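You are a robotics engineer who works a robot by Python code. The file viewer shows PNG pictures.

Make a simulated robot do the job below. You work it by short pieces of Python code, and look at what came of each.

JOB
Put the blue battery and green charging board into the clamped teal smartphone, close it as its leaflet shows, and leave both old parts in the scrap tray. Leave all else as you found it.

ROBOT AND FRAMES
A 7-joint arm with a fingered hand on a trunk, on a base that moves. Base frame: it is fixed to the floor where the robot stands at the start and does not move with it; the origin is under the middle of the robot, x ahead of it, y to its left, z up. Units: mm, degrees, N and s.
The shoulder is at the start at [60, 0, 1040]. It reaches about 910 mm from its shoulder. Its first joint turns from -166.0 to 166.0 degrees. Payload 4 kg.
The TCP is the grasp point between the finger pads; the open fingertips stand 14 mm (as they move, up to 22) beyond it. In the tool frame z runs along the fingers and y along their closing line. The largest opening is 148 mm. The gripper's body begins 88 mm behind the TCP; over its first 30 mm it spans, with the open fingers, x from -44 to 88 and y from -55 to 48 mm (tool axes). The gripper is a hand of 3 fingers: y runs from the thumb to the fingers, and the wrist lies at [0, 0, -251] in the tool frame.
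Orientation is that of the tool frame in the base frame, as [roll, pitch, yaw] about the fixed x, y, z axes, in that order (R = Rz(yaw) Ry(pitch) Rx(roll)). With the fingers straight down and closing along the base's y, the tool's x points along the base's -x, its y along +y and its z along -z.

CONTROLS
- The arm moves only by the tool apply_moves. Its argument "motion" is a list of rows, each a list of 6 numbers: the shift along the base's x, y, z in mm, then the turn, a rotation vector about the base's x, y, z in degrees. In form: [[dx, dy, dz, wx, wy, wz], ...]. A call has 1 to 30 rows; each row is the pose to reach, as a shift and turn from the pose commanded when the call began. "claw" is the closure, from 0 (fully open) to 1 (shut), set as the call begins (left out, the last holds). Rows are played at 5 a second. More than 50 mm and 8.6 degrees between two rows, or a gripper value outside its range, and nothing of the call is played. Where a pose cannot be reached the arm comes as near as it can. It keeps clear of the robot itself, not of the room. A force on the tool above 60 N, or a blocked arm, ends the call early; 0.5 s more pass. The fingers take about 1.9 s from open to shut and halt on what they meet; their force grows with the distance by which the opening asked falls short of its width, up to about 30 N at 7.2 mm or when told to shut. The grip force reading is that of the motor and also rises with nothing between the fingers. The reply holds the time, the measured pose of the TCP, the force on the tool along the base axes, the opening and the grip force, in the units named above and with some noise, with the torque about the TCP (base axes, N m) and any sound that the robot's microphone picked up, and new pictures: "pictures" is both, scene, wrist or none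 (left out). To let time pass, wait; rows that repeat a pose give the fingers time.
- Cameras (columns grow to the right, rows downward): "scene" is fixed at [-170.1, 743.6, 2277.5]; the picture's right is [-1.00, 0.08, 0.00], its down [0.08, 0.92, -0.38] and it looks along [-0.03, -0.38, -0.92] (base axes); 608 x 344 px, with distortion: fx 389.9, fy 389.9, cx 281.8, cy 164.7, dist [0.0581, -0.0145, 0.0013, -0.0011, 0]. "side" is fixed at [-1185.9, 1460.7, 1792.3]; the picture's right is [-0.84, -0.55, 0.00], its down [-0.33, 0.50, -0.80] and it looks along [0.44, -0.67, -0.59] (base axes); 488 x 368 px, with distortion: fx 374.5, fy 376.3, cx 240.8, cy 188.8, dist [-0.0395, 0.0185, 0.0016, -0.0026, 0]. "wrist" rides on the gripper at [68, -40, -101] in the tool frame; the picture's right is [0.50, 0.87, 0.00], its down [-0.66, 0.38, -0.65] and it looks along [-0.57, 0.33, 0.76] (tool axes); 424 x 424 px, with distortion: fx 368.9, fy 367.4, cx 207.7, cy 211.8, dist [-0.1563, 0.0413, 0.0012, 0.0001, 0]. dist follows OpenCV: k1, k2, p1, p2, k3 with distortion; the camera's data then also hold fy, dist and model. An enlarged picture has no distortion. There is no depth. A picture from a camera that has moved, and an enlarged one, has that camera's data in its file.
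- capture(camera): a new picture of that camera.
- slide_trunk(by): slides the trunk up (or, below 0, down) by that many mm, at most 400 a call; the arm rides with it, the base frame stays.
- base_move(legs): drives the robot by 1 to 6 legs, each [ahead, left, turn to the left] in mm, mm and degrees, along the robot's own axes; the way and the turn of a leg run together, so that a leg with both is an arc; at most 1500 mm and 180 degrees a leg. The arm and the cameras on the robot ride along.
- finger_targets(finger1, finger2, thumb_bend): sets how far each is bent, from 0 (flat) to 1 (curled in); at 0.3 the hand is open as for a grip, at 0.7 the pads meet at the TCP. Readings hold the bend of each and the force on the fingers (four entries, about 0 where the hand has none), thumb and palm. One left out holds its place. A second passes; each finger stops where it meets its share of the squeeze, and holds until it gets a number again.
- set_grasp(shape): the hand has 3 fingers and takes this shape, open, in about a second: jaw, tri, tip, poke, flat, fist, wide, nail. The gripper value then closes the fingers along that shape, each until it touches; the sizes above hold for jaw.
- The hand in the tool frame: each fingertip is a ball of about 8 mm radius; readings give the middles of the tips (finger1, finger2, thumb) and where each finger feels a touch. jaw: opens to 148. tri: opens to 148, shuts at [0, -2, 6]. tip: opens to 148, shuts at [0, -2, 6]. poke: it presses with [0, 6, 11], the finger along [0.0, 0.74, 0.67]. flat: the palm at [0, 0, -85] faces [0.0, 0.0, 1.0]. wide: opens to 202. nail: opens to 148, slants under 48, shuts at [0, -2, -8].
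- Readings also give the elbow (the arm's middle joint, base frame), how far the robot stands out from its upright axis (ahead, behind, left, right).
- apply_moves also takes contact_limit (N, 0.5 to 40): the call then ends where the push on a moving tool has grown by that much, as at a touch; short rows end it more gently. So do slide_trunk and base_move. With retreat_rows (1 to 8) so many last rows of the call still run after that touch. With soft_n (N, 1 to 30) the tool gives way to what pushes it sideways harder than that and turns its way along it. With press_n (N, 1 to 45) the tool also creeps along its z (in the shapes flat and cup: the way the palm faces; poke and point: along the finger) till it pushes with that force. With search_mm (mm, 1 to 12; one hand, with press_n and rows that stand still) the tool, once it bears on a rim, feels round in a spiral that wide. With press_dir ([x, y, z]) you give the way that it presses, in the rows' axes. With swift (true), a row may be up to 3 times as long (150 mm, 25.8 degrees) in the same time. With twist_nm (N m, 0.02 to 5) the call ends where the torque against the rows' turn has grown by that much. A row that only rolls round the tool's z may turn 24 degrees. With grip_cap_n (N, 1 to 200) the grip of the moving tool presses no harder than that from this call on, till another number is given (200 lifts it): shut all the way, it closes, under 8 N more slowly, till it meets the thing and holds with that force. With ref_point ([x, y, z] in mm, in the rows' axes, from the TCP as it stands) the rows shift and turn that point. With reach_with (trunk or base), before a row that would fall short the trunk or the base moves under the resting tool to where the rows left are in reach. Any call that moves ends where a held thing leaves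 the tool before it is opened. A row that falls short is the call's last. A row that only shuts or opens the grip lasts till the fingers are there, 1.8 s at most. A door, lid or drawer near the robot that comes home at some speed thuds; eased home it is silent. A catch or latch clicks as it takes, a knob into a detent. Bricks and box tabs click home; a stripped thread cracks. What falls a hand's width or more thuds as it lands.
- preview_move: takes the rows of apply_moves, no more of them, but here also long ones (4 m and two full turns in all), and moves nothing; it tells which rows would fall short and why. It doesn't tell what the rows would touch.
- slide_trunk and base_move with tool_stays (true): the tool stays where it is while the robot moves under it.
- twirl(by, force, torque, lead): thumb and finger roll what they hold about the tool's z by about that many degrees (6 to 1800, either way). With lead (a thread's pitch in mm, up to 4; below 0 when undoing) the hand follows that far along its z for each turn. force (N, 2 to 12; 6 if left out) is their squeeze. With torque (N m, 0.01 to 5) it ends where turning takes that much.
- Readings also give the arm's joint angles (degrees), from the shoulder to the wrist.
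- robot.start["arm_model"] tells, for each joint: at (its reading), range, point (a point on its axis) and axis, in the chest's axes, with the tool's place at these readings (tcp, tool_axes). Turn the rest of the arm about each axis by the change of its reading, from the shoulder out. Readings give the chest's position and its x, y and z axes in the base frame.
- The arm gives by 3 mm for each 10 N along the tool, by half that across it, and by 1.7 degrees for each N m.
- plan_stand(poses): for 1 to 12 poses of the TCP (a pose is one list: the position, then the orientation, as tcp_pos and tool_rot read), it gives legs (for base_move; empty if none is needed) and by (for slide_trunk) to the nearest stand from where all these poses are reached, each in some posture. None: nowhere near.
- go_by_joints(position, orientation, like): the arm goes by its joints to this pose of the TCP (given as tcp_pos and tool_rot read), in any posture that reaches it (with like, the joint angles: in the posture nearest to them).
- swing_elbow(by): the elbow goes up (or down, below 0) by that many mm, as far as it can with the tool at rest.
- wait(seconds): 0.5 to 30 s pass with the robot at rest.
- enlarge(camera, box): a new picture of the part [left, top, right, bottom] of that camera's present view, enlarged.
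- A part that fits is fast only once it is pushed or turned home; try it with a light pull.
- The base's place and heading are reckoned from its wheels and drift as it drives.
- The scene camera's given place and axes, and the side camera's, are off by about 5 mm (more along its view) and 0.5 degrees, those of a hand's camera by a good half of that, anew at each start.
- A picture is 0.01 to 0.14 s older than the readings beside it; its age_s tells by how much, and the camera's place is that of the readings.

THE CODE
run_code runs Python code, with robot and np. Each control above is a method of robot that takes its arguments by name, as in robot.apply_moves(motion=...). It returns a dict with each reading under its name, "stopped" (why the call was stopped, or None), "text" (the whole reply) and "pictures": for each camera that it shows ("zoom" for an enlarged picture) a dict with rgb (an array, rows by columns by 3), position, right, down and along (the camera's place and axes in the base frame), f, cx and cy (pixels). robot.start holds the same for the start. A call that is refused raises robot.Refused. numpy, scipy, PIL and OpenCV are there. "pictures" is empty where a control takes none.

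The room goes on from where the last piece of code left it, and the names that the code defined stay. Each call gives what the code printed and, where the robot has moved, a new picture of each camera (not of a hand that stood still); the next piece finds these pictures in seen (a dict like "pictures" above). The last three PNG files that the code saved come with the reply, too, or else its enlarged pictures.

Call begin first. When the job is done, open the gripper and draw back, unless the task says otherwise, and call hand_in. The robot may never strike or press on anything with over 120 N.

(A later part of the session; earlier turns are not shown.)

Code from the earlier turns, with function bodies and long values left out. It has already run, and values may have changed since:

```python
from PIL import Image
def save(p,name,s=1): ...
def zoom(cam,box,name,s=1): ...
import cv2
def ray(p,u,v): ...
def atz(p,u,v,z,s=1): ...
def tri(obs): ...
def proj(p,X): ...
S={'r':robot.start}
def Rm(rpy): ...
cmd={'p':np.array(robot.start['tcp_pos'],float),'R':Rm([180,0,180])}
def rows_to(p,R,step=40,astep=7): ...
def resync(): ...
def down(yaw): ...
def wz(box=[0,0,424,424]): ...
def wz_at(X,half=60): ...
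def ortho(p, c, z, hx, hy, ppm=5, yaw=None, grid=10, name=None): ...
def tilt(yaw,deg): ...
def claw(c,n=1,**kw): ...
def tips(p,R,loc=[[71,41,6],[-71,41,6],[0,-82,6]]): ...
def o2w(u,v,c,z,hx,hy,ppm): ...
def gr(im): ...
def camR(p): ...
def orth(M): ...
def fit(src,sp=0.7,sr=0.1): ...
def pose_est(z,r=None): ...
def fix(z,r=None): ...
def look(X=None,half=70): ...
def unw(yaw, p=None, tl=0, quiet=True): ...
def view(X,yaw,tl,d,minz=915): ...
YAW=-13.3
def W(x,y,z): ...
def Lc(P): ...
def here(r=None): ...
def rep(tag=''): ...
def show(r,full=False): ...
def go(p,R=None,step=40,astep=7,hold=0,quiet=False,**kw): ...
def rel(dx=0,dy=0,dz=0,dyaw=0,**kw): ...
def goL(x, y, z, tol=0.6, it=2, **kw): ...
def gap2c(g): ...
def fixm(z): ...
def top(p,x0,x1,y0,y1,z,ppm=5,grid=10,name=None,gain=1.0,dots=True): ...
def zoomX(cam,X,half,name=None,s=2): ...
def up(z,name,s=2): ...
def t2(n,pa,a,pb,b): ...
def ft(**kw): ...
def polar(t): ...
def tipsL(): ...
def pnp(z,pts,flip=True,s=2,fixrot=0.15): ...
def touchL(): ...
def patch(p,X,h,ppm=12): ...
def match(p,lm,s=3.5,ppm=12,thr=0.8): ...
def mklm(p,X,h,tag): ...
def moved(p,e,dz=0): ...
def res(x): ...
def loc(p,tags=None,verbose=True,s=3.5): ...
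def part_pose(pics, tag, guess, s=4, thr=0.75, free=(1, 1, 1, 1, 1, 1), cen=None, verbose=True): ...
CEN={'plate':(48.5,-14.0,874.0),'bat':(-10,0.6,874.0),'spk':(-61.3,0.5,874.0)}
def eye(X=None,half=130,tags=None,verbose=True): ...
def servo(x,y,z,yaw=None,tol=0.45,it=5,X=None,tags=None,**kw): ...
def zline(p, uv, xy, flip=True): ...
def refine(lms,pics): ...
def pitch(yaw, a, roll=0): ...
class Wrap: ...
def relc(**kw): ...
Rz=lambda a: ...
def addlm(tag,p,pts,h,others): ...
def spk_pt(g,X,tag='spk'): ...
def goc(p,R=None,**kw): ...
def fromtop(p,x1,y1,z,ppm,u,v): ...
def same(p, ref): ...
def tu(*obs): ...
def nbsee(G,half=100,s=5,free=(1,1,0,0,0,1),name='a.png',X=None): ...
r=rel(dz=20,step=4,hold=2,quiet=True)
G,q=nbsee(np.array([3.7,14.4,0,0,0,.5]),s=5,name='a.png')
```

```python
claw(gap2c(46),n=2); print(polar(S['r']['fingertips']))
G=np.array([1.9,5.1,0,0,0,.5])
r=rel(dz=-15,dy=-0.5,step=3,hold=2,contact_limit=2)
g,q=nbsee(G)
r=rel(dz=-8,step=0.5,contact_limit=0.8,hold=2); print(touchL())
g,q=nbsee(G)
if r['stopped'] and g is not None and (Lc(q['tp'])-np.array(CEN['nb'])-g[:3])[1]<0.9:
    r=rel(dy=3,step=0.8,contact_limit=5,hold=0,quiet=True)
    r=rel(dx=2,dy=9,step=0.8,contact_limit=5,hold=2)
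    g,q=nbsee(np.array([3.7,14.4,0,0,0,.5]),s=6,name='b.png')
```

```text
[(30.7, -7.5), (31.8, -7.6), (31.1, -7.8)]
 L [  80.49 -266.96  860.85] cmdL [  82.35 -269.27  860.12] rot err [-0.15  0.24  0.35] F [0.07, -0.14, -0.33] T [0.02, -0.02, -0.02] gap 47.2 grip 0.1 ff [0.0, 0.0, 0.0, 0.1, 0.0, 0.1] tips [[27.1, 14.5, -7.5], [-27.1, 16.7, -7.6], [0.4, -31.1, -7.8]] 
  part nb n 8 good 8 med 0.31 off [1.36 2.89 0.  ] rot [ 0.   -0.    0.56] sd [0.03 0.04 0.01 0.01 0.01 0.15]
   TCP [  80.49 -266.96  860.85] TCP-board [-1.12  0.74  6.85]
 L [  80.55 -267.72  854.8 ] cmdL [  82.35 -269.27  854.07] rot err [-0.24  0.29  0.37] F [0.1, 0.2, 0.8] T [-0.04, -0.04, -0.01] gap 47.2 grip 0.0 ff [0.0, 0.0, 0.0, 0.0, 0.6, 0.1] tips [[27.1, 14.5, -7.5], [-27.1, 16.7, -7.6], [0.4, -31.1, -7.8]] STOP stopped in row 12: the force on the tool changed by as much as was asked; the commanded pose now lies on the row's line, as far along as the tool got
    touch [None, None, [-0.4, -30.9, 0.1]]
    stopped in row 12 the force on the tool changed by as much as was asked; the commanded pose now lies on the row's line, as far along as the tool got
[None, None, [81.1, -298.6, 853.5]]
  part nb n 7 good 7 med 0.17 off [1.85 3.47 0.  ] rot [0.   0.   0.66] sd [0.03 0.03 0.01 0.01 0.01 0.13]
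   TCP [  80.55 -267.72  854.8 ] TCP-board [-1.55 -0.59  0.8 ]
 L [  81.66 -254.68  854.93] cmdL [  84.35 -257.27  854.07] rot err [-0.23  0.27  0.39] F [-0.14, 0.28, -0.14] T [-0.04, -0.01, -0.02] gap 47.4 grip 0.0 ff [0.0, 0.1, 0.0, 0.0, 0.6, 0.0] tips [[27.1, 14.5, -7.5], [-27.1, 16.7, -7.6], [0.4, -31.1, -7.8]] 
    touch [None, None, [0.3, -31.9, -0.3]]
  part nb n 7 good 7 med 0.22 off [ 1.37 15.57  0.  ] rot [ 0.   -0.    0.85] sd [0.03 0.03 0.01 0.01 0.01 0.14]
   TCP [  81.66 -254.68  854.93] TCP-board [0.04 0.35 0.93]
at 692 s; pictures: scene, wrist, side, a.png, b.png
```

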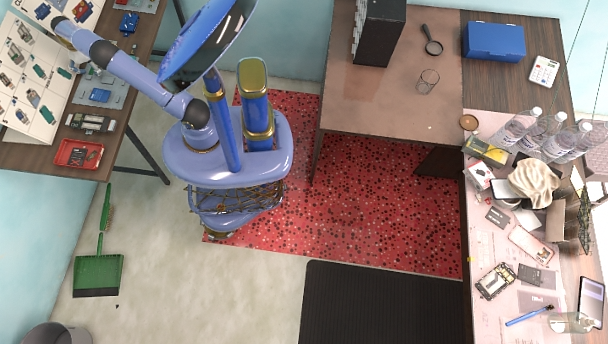

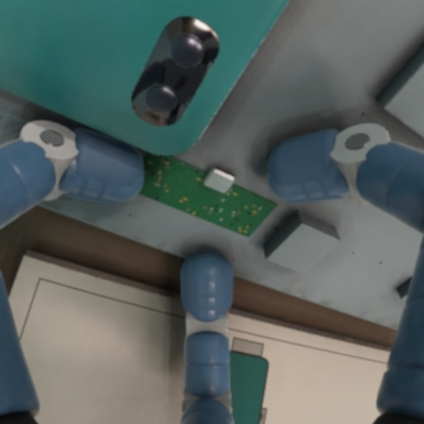

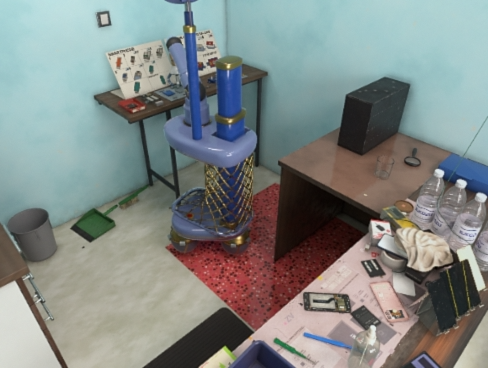

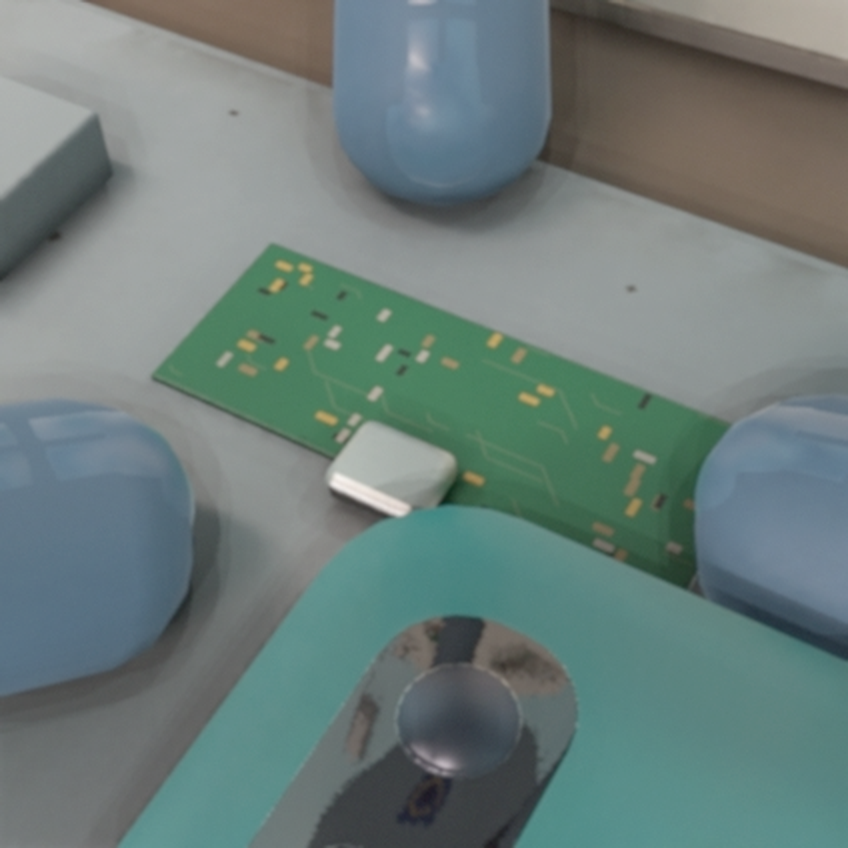

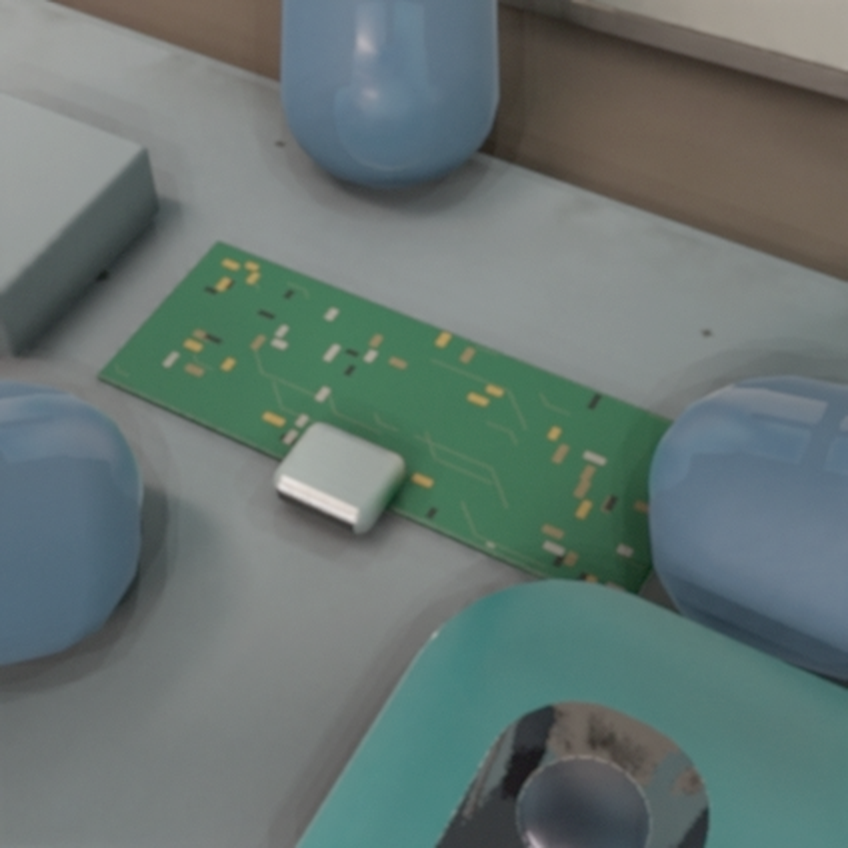

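```python
G=np.array([1.4,15.3,0,0,0,.8])
r=rel(dy=-2,hold=1,quiet=True); r=rel(dz=24,step=4,hold=2,quiet=True)
g,q=nbsee(G,name='a.png'); G=g
claw(gap2c(18),n=2); print(polar(S['r']['fingertips']),S['r']['finger_gap'])
U=np.array([70.8,-270.5,854])+G[:3]
r=unw(YAW+29,W(U[0]+1.5,U[1]-1.5,876))
g,q=nbsee(G,name='b.png')
```

```text
part nb n 10 good 10 med 0.09 off [ 1.9 15.5  0. ] rot [0.   0.   0.82] sd [0.03 0.02 0.01 0.01 0.01 0.09]
   TCP [  83.28 -256.6   878.77] TCP-board [ 1.13 -1.5  24.77]
[(16.3, -9.4), (15.3, -9.1), (16.9, -9.3)] 18.5
  part nb n 6 good 6 med 0.44 off [ 1.3  15.33 -0.  ] rot [-0.    0.    0.62] sd [0.04 0.05 0.01 0.01 0.01 0.12]
   TCP [  72.5  -253.15  875.24] TCP-board [-9.05  2.12 21.24]
at 697 s; pictures: scene, wrist, side, a.png, b.png
```

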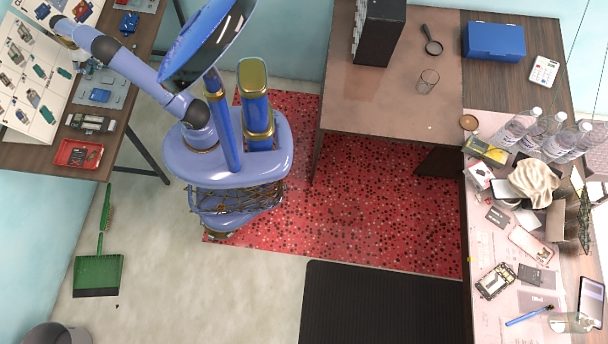

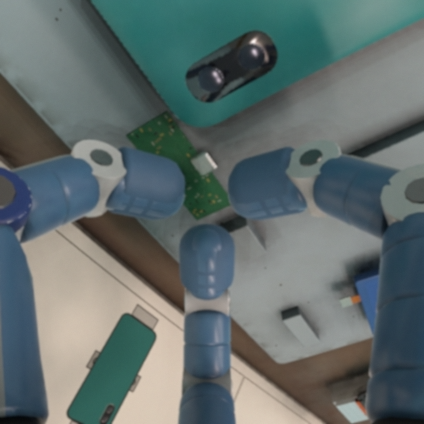

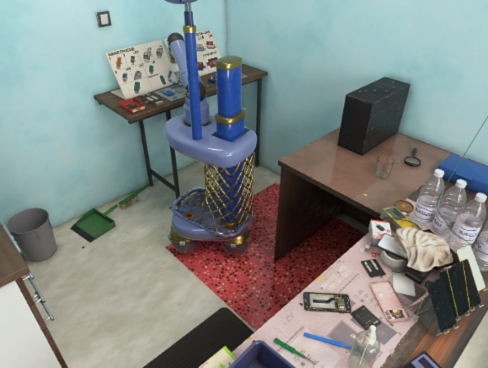

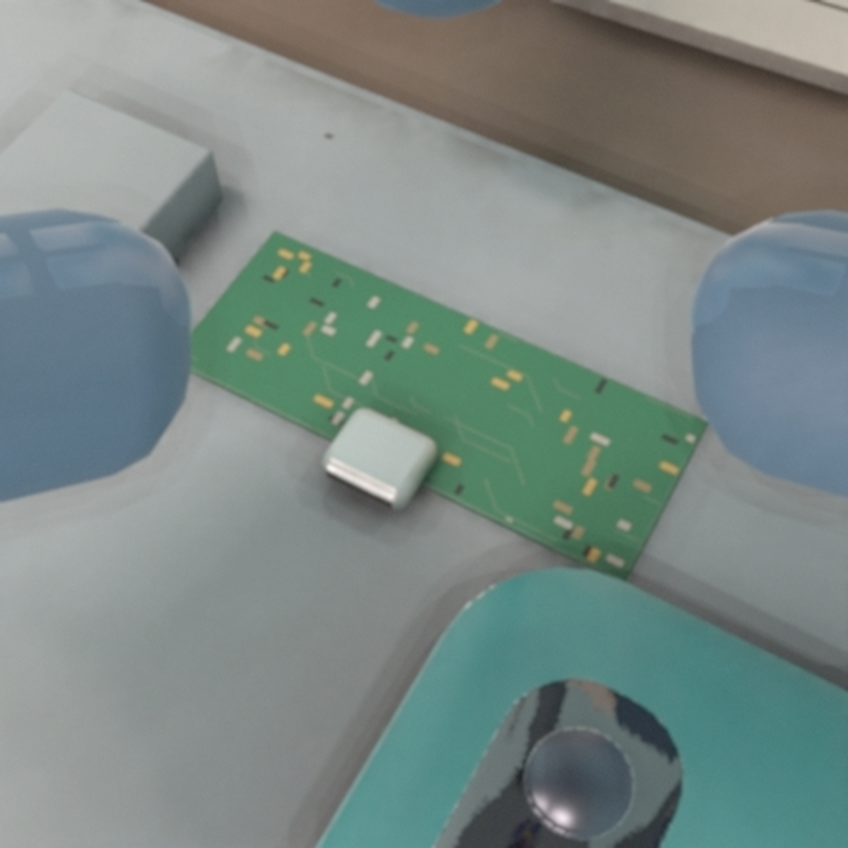

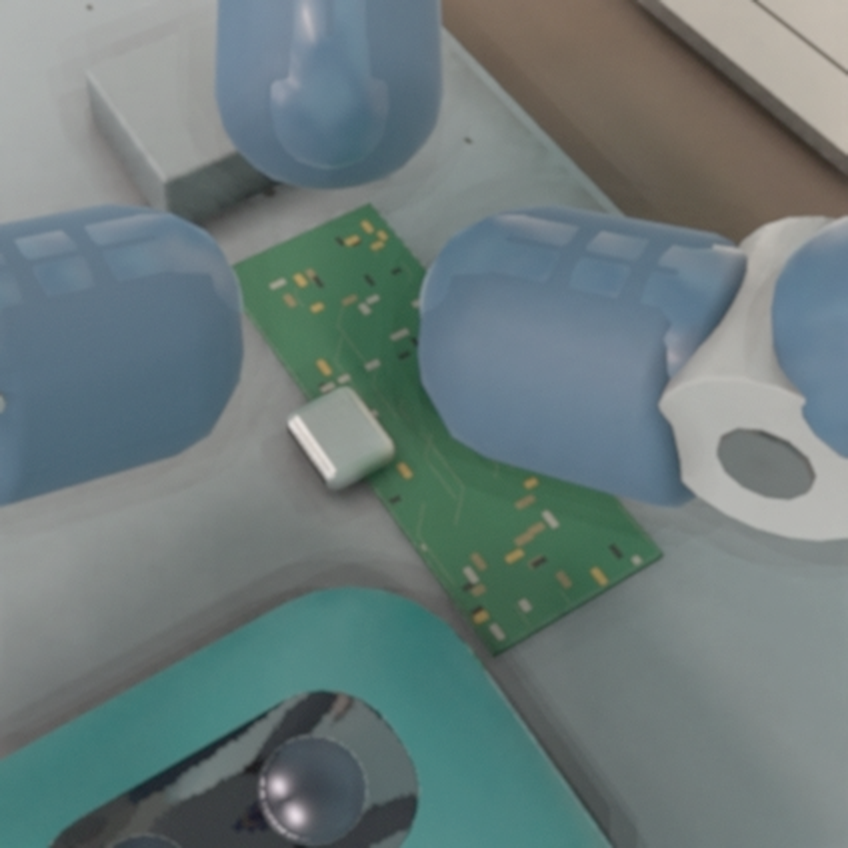

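```python
def pservo(tag,G,tgt,half=100,it=4,tol=0.45,free=(1,1,0,0,0,1),X=None,**kw):
    # bring TCP - part centre to tgt (L axes)
    for i in range(it+1):
        C=np.array(CEN[tag])+G[:3]
        q=look(W(*(C if X is None else X)),half); g=part_pose([q],tag,G,s=4,free=free,verbose=False)
        if g is None: return G,q
        e=np.array(tgt)-(Lc(q['tp'])-np.array(CEN[tag])-g[:3])
        if np.abs(e).max()<tol or i==it: break
        k=1 if i==0 else .8
        r=rel(dx=e[0]*k,dy=e[1]*k,dz=e[2]*k,step=3,hold=2,quiet=True,**kw)
        if r['stopped']: break
    print('  pservo',i,'err',e,'g',g,'TCP',Lc(q['tp']))
    return g,q
g,q=pservo('nb',G,(-8.3,0.1,10),contact_limit=2)
r=rel(dz=-4,step=1,hold=2,contact_limit=1.5,quiet=True)
g,q=pservo('nb',G,(-8.3,0.1,5),contact_limit=2)
r=rel(dz=-7,step=0.5,contact_limit=0.8,hold=2); print(touchL())
g,q=nbsee(G,X=U)
```

```text
part: only 2
  part: only 1
 L [  73.36 -256.09  857.3 ] cmdL [  74.96 -258.52  857.19] rot err [-0.3   0.13  0.16] F [-0.2, -0.2, 0.9] T [0.04, -0.04, -0.03] gap 18.1 grip 0.1 ff [0.1, 1.0, 0.0, 0.0, 0.1, 0.1] tips [[14.6, 9.1, -8.3], [-15.2, 10.0, -7.5], [0.4, -17.3, -7.8]] STOP stopped in row 11: the force on the tool changed by as much as was asked; the commanded pose now lies on the row's line, as far along as the tool got
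    touch [None, [-33.0, 19.5, -5.1], None]
    stopped in row 11 the force on the tool changed by as much as was asked; the commanded pose now lies on the row's line, as far along as the tool got
[None, [92.7, -223.0, 862.2], None]
  part: only 0
at 703 s; pictures: scene, wrist, side, a.png
```

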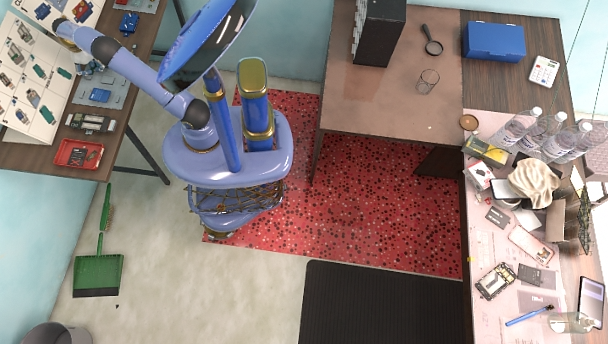

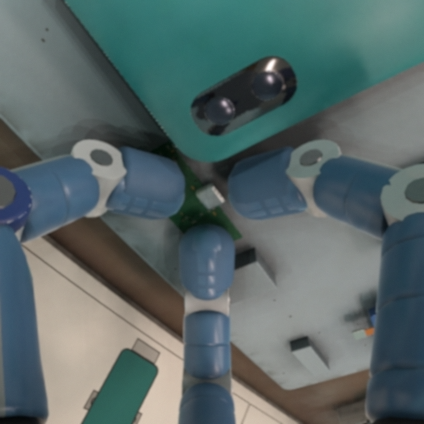

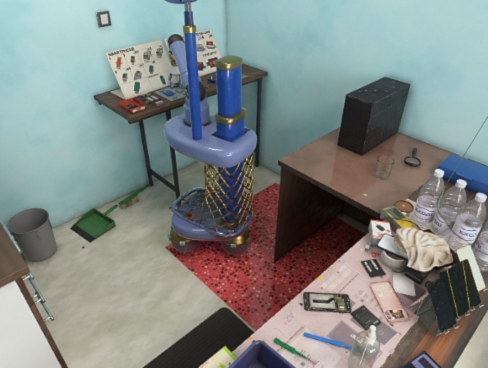

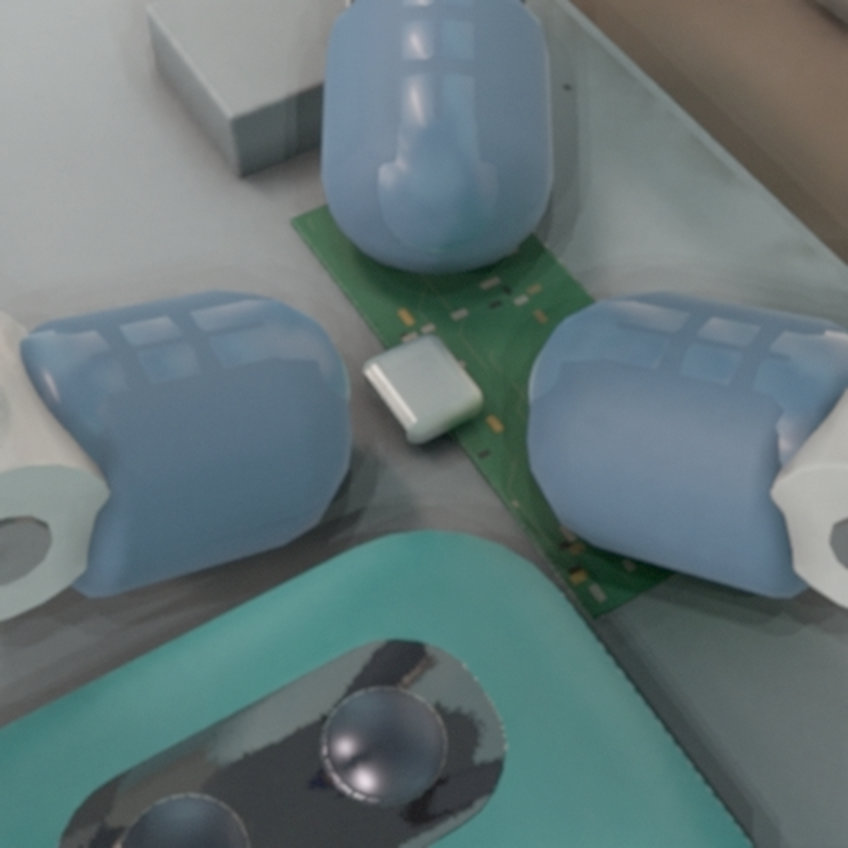

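```python
def onz(p,u,v,z):
    o,d=ray(p,(847-u+.5)/2-.5,(847-v+.5)/2-.5); return Lc(o+d*(z-o[2])/d[2])
for uv in [(366,368),(430,335),(482,395),(415,432)]: print(onz(q,*uv,856.6)-Lc(q['tp']))
r=rel(dz=2,hold=1,quiet=True)
S['yaw']=YAW+24
r=go(cmd['p'],pitch(YAW+24,1.8,2.4),astep=2,hold=2,quiet=True)
r=rel(dz=-6,step=0.4,contact_limit=0.8,hold=2); print(touchL())
q=look(W(*U),70); up(q,'a.png'); print(Lc(q['tp']))
```

```text
[-4.97  4.4  -0.7 ]
[ 1.57  4.75 -0.7 ]
[ 1.96 -3.1  -0.7 ]
[-4.8  -3.53 -0.7 ]
 L [  72.9  -255.22  854.97] cmdL [  74.96 -258.52  854.96] rot err [-0.02 -0.22 -0.03] F [0.1, -0.4, 1.3] T [-0.03, -0.02, -0.01] gap 17.6 grip 0.0 ff [0.0, 0.1, 0.0, 0.0, 0.6, 0.0] tips [[14.6, 9.1, -8.3], [-14.1, 8.0, -7.4], [0.4, -17.3, -7.8]] STOP stopped in row 14: the force on the tool changed by as much as was asked; the commanded pose now lies on the row's line, as far along as the tool got
    touch [None, None, [-0.1, -17.1, -0.5]]
    stopped in row 14 the force on the tool changed by as much as was asked; the commanded pose now lies on the row's line, as far along as the tool got
[None, None, [79.9, -270.8, 855.1]]
[  72.9  -255.22  854.97]
at 708 s; pictures: scene, wrist, side, a.png
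```

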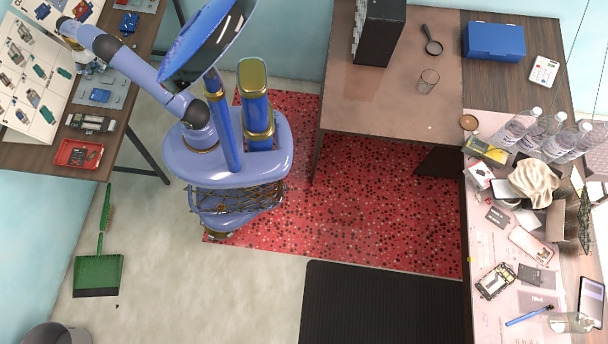

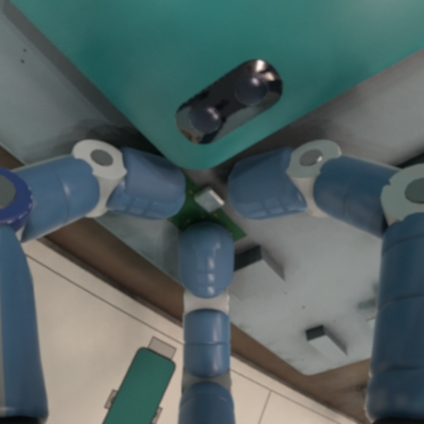

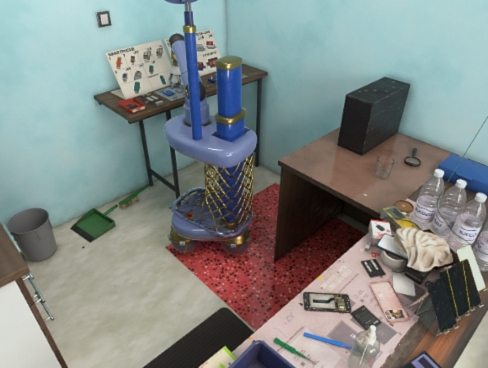

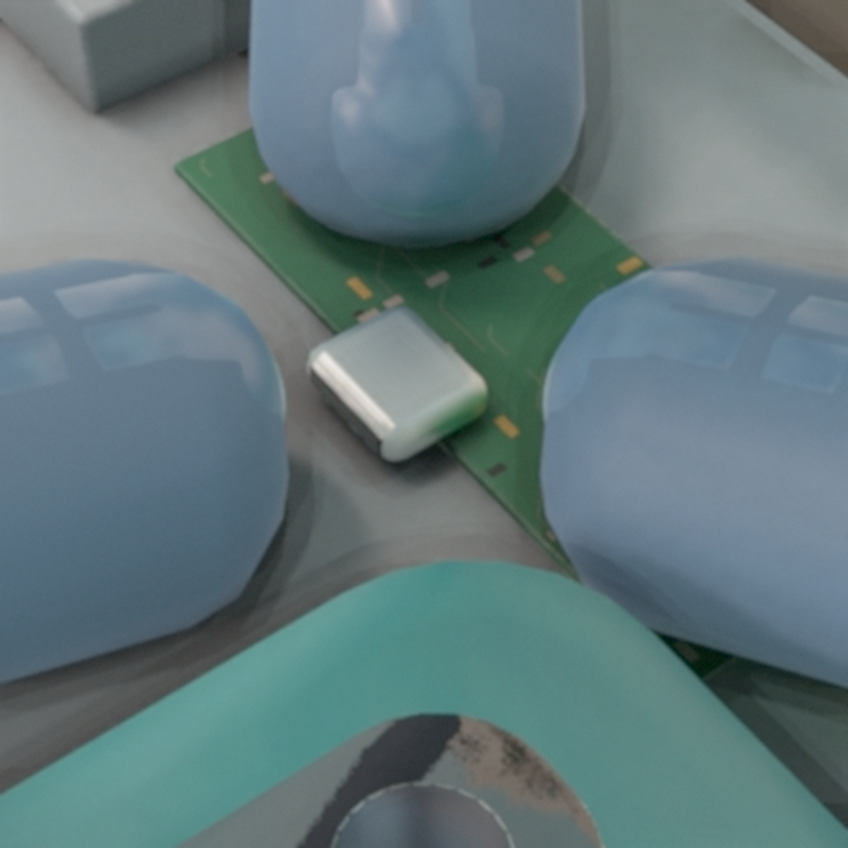

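```python
r=rel(dz=0.3,hold=1,quiet=True)
r=claw(1,n=3,grip_cap_n=3); r=robot.wait(seconds=1); S['r']=r; rep(); print(touchL())
q=look(W(*U),70); up(q,'a.png')
r=relc(dz=5,step=0.8,hold=2)
q=look(W(*U),70); up(q,'b.png')
```

```text
L [  72.76 -255.09  855.31] cmdL [  74.96 -258.52  855.26] rot err [ 0.02 -0.18  0.02] F [-0.08, 0.5, 1.59] T [0.01, -0.01, -0.02] gap 3.1 grip 3.0 ff [3.8, 3.9, 0.0, 0.0, 1.8, 0.0] tips [[11.1, 4.8, -7.3], [-10.0, 5.2, -8.0], [0.0, -8.1, -8.5]] 
    touch [[4.3, 6.6, -1.1], [-4.5, 4.7, -0.4], [0.6, -2.7, -1.7]]
[[66.1, -250.9, 856.4], [74.9, -249.0, 856.0], [73.3, -257.9, 856.9]]
 L [  74.37 -257.    859.86] cmdL [  74.96 -258.52  860.26] rot err [-0.   -0.14  0.  ] F [-0.08, 0.52, 0.1] T [0.01, 0.0, 0.01] gap 3.1 grip 2.5 ff [3.2, 3.5, 0.0, 0.1, 1.6, 0.0] tips [[11.1, 4.8, -7.3], [-10.0, 5.2, -8.0], [0.0, -8.1, -8.5]] 
    touch [[5.0, 6.7, -0.9], [-4.1, 5.4, 0.2], [-0.1, -2.6, -1.3]]
at 713 s; pictures: scene, wrist, side, a.png, b.png
```

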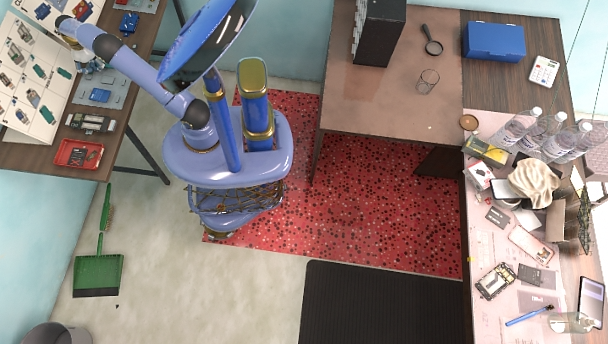

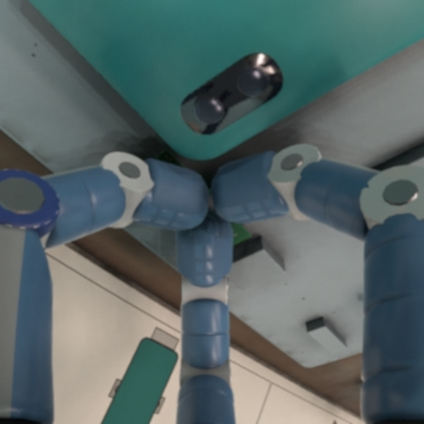

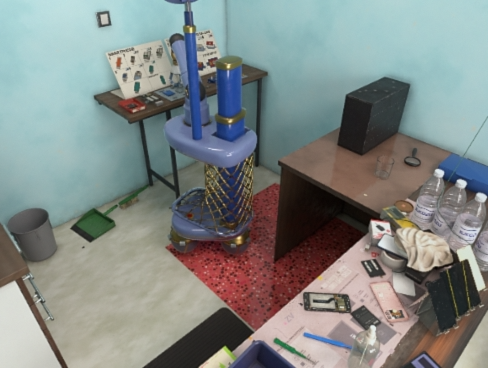

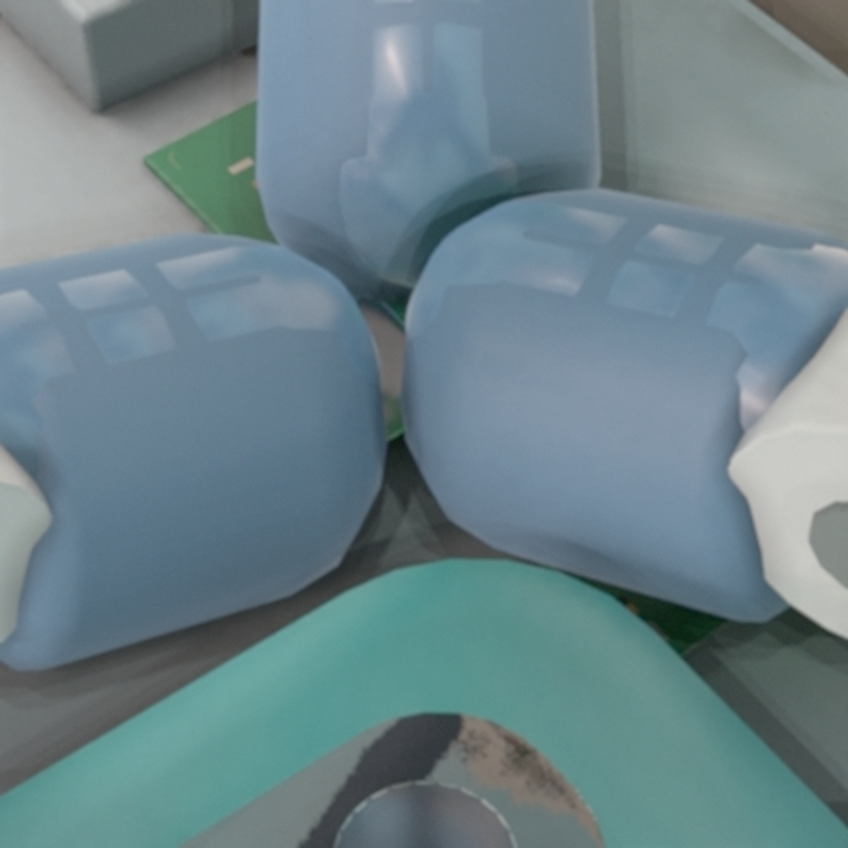

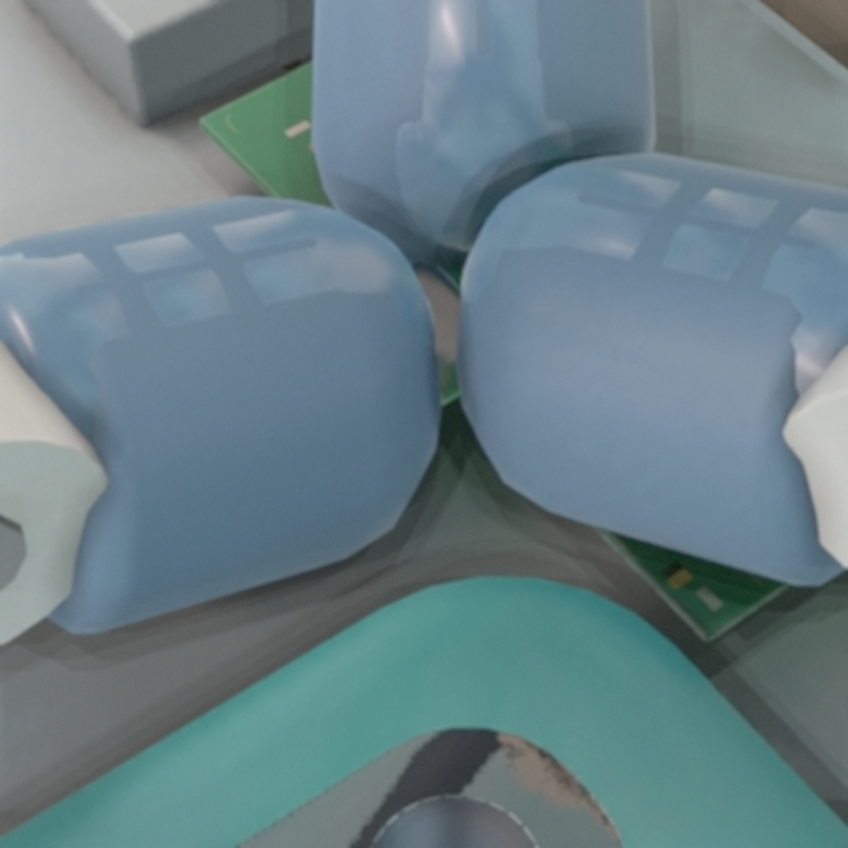

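```python
tp=Lc(q['tp'])
for dz in (-0.5,-1,-1.5):
    a=onz(q,201,122,tp[2]+dz)-tp; b=onz(q,708,640,tp[2]+dz)-tp
    print(dz,a,b,'len',np.linalg.norm(a-b),'yaw',-np.degrees(np.arctan2(*(a-b)[:2])),'mid',(a+b)/2)
Q_hold=q
r=relc(dz=45,step=6,hold=1)
r=goc(W(-69,0,905),step=15,hold=3)
q=eye((-50,0,871),150); up(q,'a.png')
```

```text
-0.5 [-3.02 25.77 -0.5 ] [ -2.4  -23.64  -0.5 ] len 49.421857717193795 yaw 0.7236024316328145 mid [-2.71  1.07 -0.5 ]
-1 [-2.77 26.27 -1.  ] [ -2.15 -23.41  -1.  ] len 49.68011471051098 yaw 0.7236024316327921 mid [-2.46  1.43 -1.  ]
-1.5 [-2.52 26.76 -1.5 ] [ -1.89 -23.18  -1.5 ] len 49.9383717038281 yaw 0.7236024316327708 mid [-2.21  1.79 -1.5 ]
 L [  73.04 -255.38  904.93] cmdL [  74.96 -258.52  905.26] rot err [-0.03 -0.09  0.05] F [-0.7, 0.5, 1.2] T [-0.01, 0.02, 0.0] gap 3.1 grip 2.7 ff [3.3, 3.6, 0.0, 0.0, 1.6, 0.0] tips [[11.1, 4.8, -7.3], [-10.0, 5.2, -8.0], [0.0, -8.1, -8.5]] 
    touch [[4.5, 6.2, -0.6], [-3.0, 5.2, -0.4], [0.8, -2.0, -1.0]]
 L [-70.12   3.77 906.84] cmdL [-69.  -0. 905.] rot err [-0.07 -0.07 -0.01] F [-0.3, 0.4, -0.09] T [-0.02, 0.02, -0.02] gap 2.5 grip 3.1 ff [2.3, 2.1, 0.1, 0.1, 2.7, 0.1] tips [[10.1, 4.9, -8.1], [-8.2, 5.1, -6.2], [-0.3, -8.9, -8.2]] 
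    touch [[5.9, 1.0, -1.0], [-3.0, 4.2, 0.2], [1.6, -4.0, -1.3]]
  loc n 11 good 10 med 0.1 shift [-0.82 -0.27  0.08] TCP [-70.92   3.49 906.93]
at 720 s; pictures: scene, wrist, side, a.png
```

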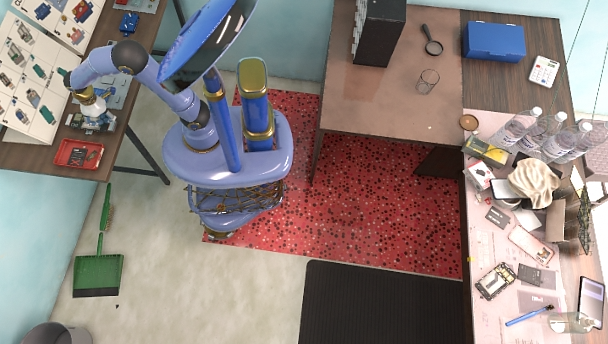

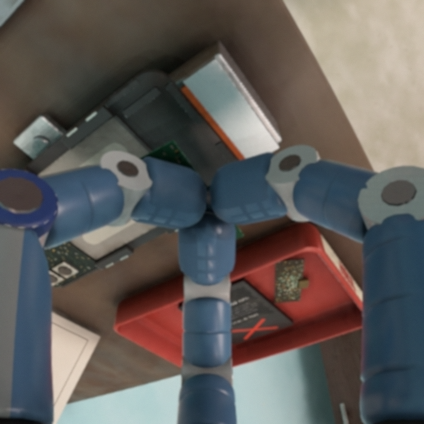

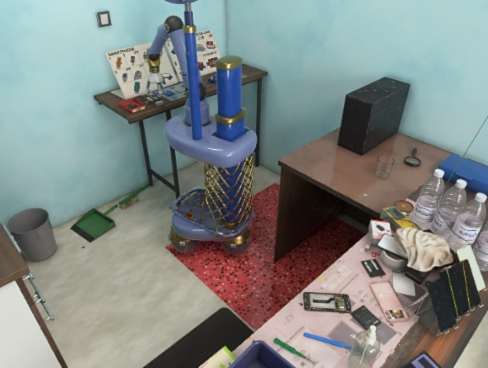

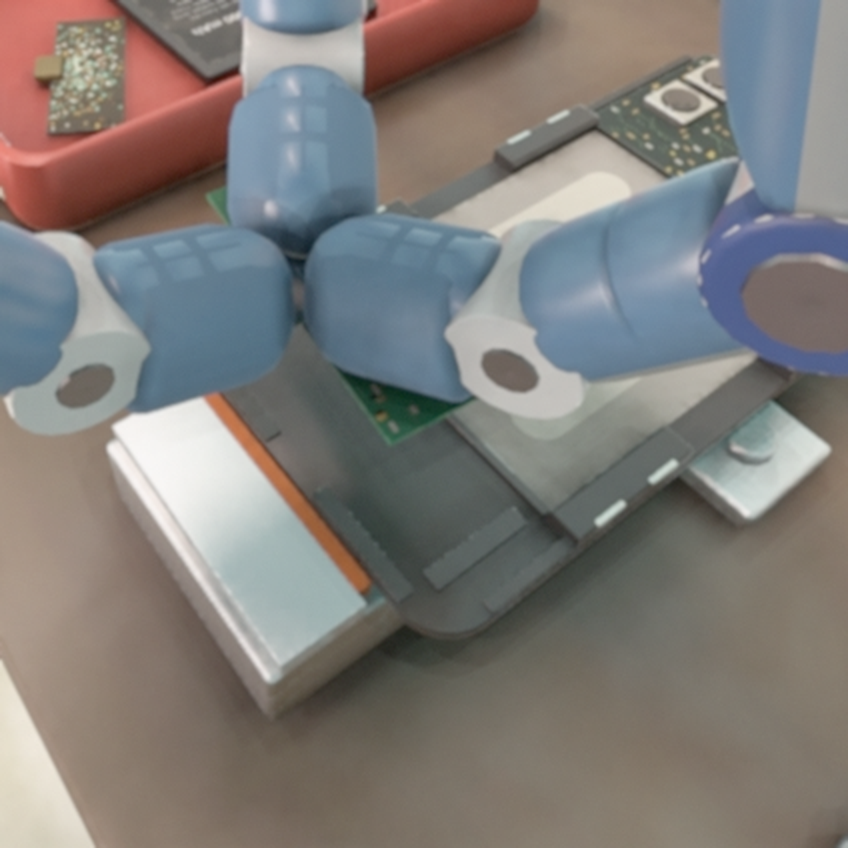

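```python
def hold_view(name='a.png',z=-1.0,ppm=12):
    q=look(here()[0],80); tp=Lc(q['tp'])
    im=top(q,tp[0]-20,tp[0]+25,tp[1]-35,tp[1]+35,tp[2]+z,ppm=ppm,grid=0,gain=1.4)
    for t in range(-20,26,5):
        v=int((25-t)*ppm); cv2.line(im,(0,v),(6,v),(255,255,0),1); cv2.putText(im,str(t),(8,v+4),0,0.36,(255,255,0),1,cv2.LINE_AA)
    for t in range(-35,36,5):
        u=int((35-t)*ppm); cv2.line(im,(u,0),(u,6),(255,255,0),1); cv2.putText(im,str(t),(u-8,18),0,0.36,(255,255,0),1,cv2.LINE_AA)
    Image.fromarray(im).save(name); return q
qh=hold_view()
z=zoomX('scene',W(-70+28,17,900),22,'b.png',2)
```

```text
at 720 s; pictures: a.png, b.png
```

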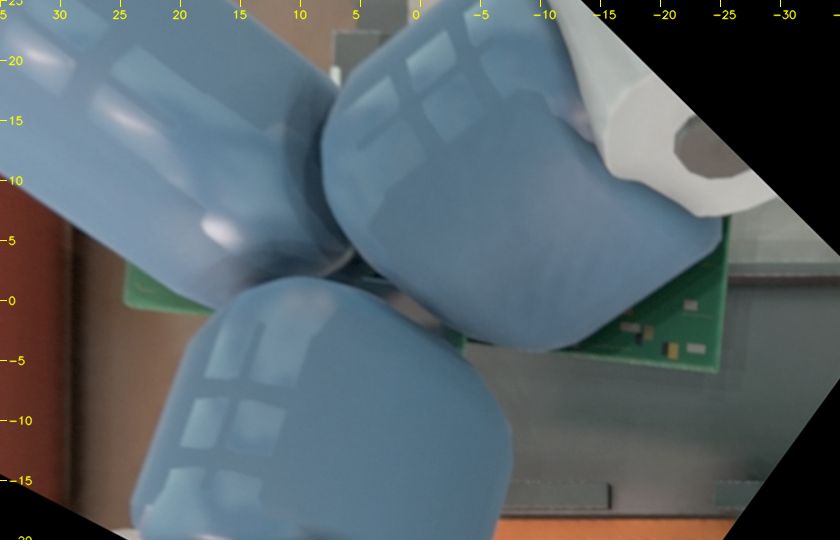

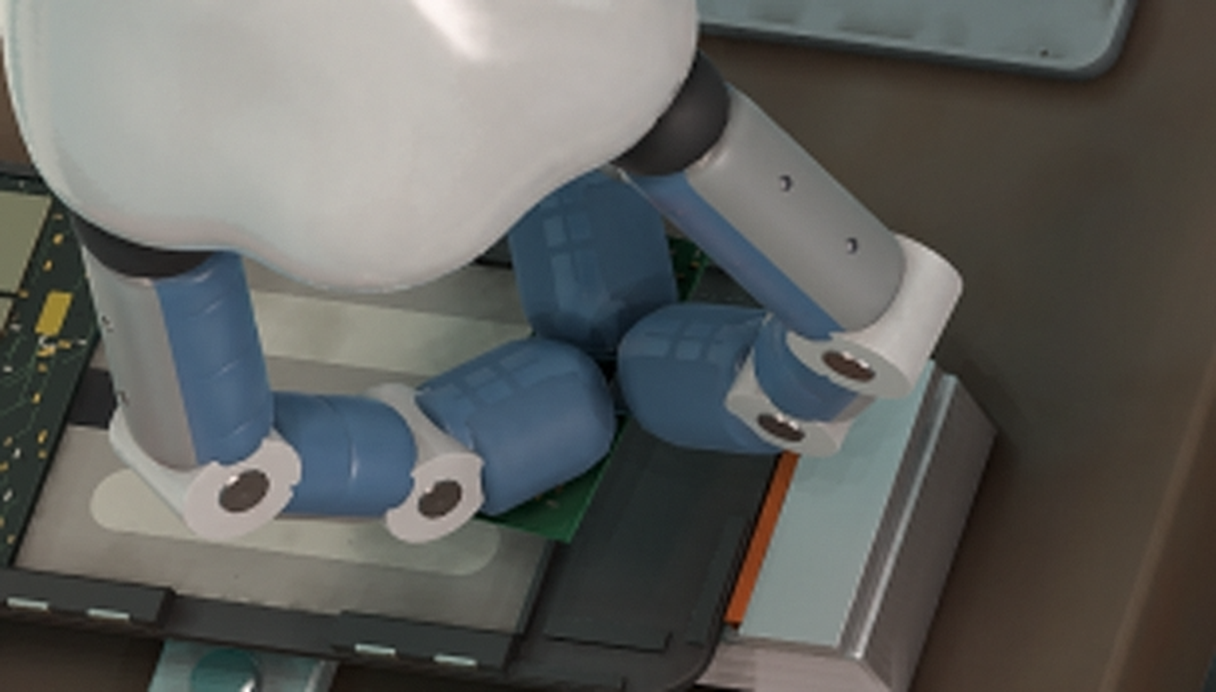

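```python
S['yaw']=YAW+29.5
r=goc(cmd['p'],down(YAW+29.5),astep=1.5,hold=1,quiet=True)
r=goc(cmd['p']+W(-68.5,0.5,885)-q['tp'],step=3,hold=2)
XP=(-55,-5,871)
q=servo(-68.5,0.5,879,YAW+29.5,X=XP,contact_limit=2)
up(q,'b.png')
qh=hold_view(); rep()
```

```text
L [-67.79  -0.35 884.19] cmdL [-66.58  -2.99 883.07] rot err [-0.08 -0.39 -0.04] F [0.05, -0.6, -0.15] T [0.0, 0.0, -0.02] gap 2.6 grip 3.2 ff [1.8, 2.3, 0.0, 0.1, 2.7, 0.0] tips [[10.1, 4.9, -8.1], [-9.5, 3.6, -6.8], [-0.3, -8.9, -8.2]] 
    touch [[5.6, 1.7, 0.2], [-3.4, 3.8, 0.1], [1.2, -3.8, -0.7]]
  servo 5 TCP [-68.81   1.02 879.36] rot [-0.19  0.17 -0.07]
 L [-68.88   1.42 879.35] cmdL [-68.02  -1.58 878.32] rot err [-0.38  0.3   0.15] F [-0.01, 0.17, 0.28] T [0.01, 0.02, 0.0] gap 2.6 grip 2.9 ff [1.7, 2.5, 0.0, 0.1, 2.5, 0.0] tips [[10.1, 4.9, -8.1], [-9.5, 3.6, -6.8], [-0.3, -8.9, -8.2]] 
    touch [[6.1, 2.8, 0.1], [-3.2, 2.8, 0.2], [0.9, -3.7, -0.5]]
at 727 s; pictures: scene, wrist, side, b.png, a.png
```

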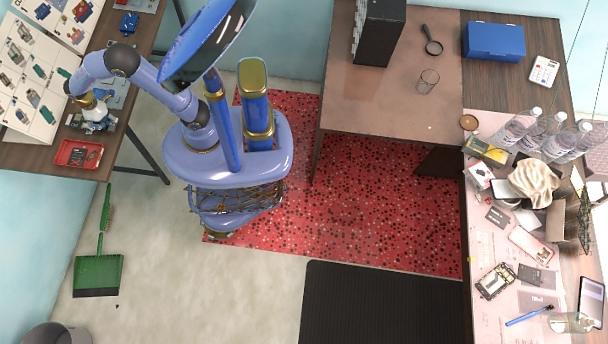

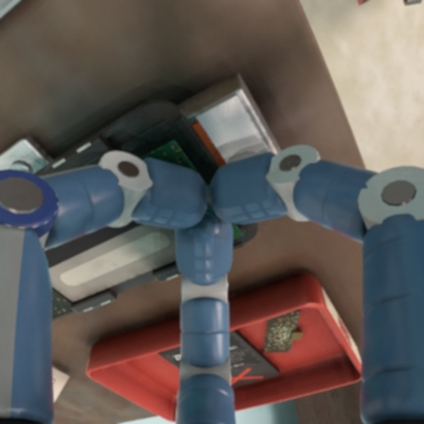

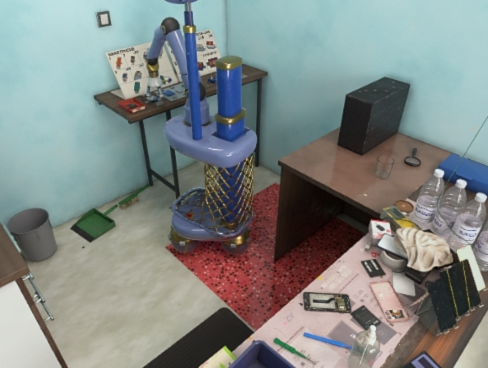

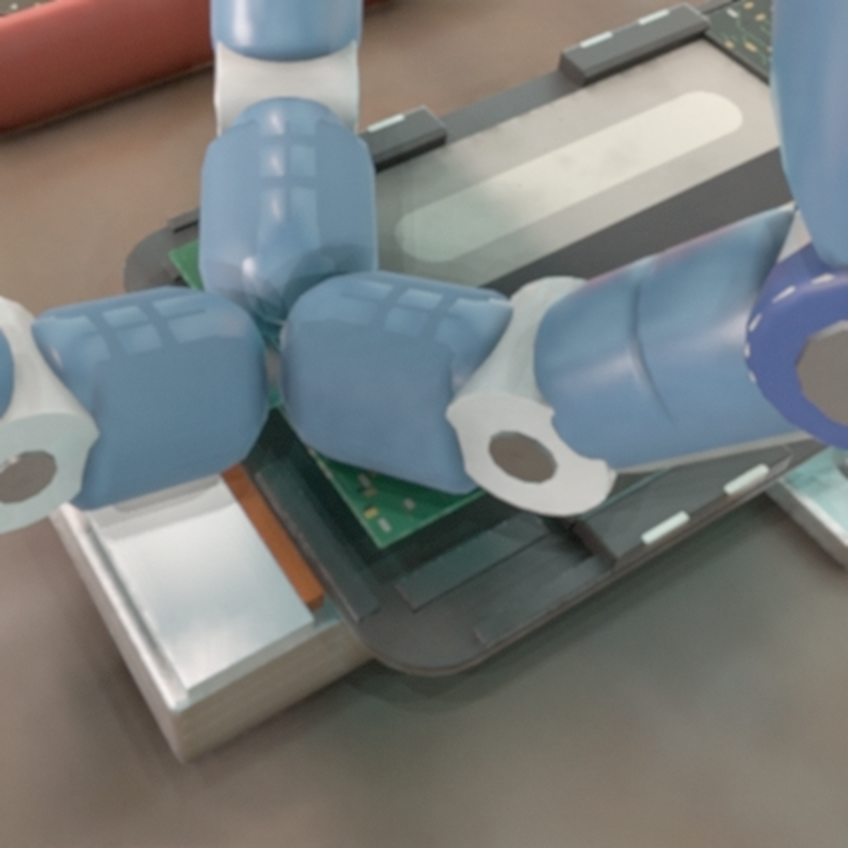

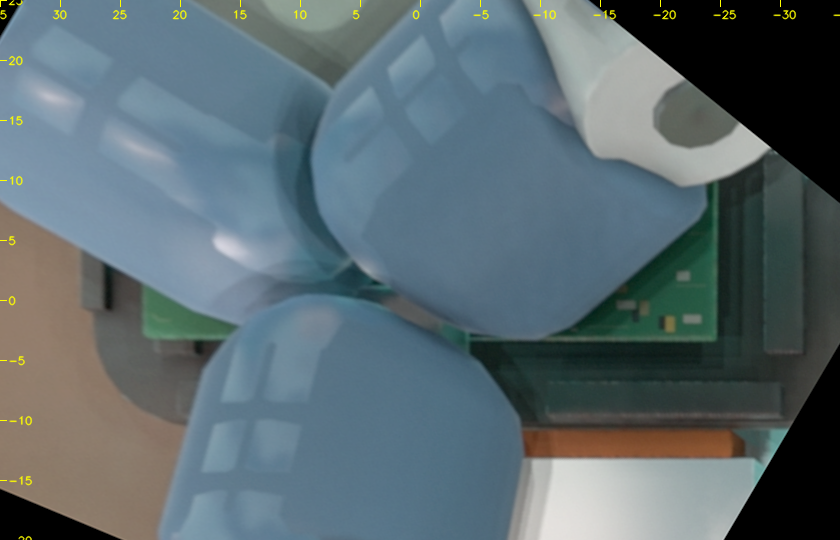

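```python
S['yaw']=YAW+30.3
q=servo(-68.3,0.7,875,YAW+30.3,X=XP,contact_limit=1.5,it=3)
r=rel(dz=-6,step=0.4,contact_limit=0.8,hold=2)
q=eye(XP,130); up(q,'b.png')
top(q,-85,-40,-35,35,870.4,ppm=12,grid=5,dots=False,gain=1.6,name='a.png');
```

```text
L [-67.77   0.02 874.44] cmdL [-66.78  -1.92 873.98] rot err [-0.24  0.25 -0.27] F [-0.2, -0.6, -0.1] T [0.0, -0.05, -0.02] gap 2.6 grip 3.2 ff [2.0, 2.5, 0.0, 0.0, 3.0, 0.1] tips [[11.1, 5.6, -7.3], [-9.5, 3.6, -6.8], [-0.3, -8.9, -8.2]] STOP stopped in row 2: the force on the tool changed by as much as was asked; the commanded pose now lies on the row's line, as far along as the tool got
    touch [[5.5, 2.4, 0.2], [-2.3, 2.7, -0.7], [1.7, -4.5, -1.2]]
    stopped in row 2 the force on the tool changed by as much as was asked; the commanded pose now lies on the row's line, as far along as the tool got
  servo 2 TCP [-68.84  -0.1  875.48] rot [-0.1   0.17 -0.12]
 L [-68.22   0.02 874.3 ] cmdL [-66.78  -1.92 873.84] rot err [-0.24  0.24 -0.27] F [-0.1, -0.4, -1.2] T [0.01, -0.01, -0.01] gap 2.6 grip 2.5 ff [2.0, 2.3, 0.0, 0.1, 3.1, 0.1] tips [[11.1, 5.6, -7.3], [-9.5, 3.6, -6.8], [-0.3, -8.9, -8.2]] STOP stopped in row 4: the force on the tool changed by as much as was asked; the commanded pose now lies on the row's line, as far along as the tool got
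    touch [[5.4, 1.8, -0.3], [-2.8, 3.6, 0.0], [0.4, -4.0, -1.6]]
    stopped in row 4 the force on the tool changed by as much as was asked; the commanded pose now lies on the row's line, as far along as the tool got
  loc n 8 good 4 med 0.85 shift [-0.82  0.07  1.03] TCP [-69.07   0.08 875.31]
at 731 s; pictures: scene, wrist, side, b.png, a.png
```

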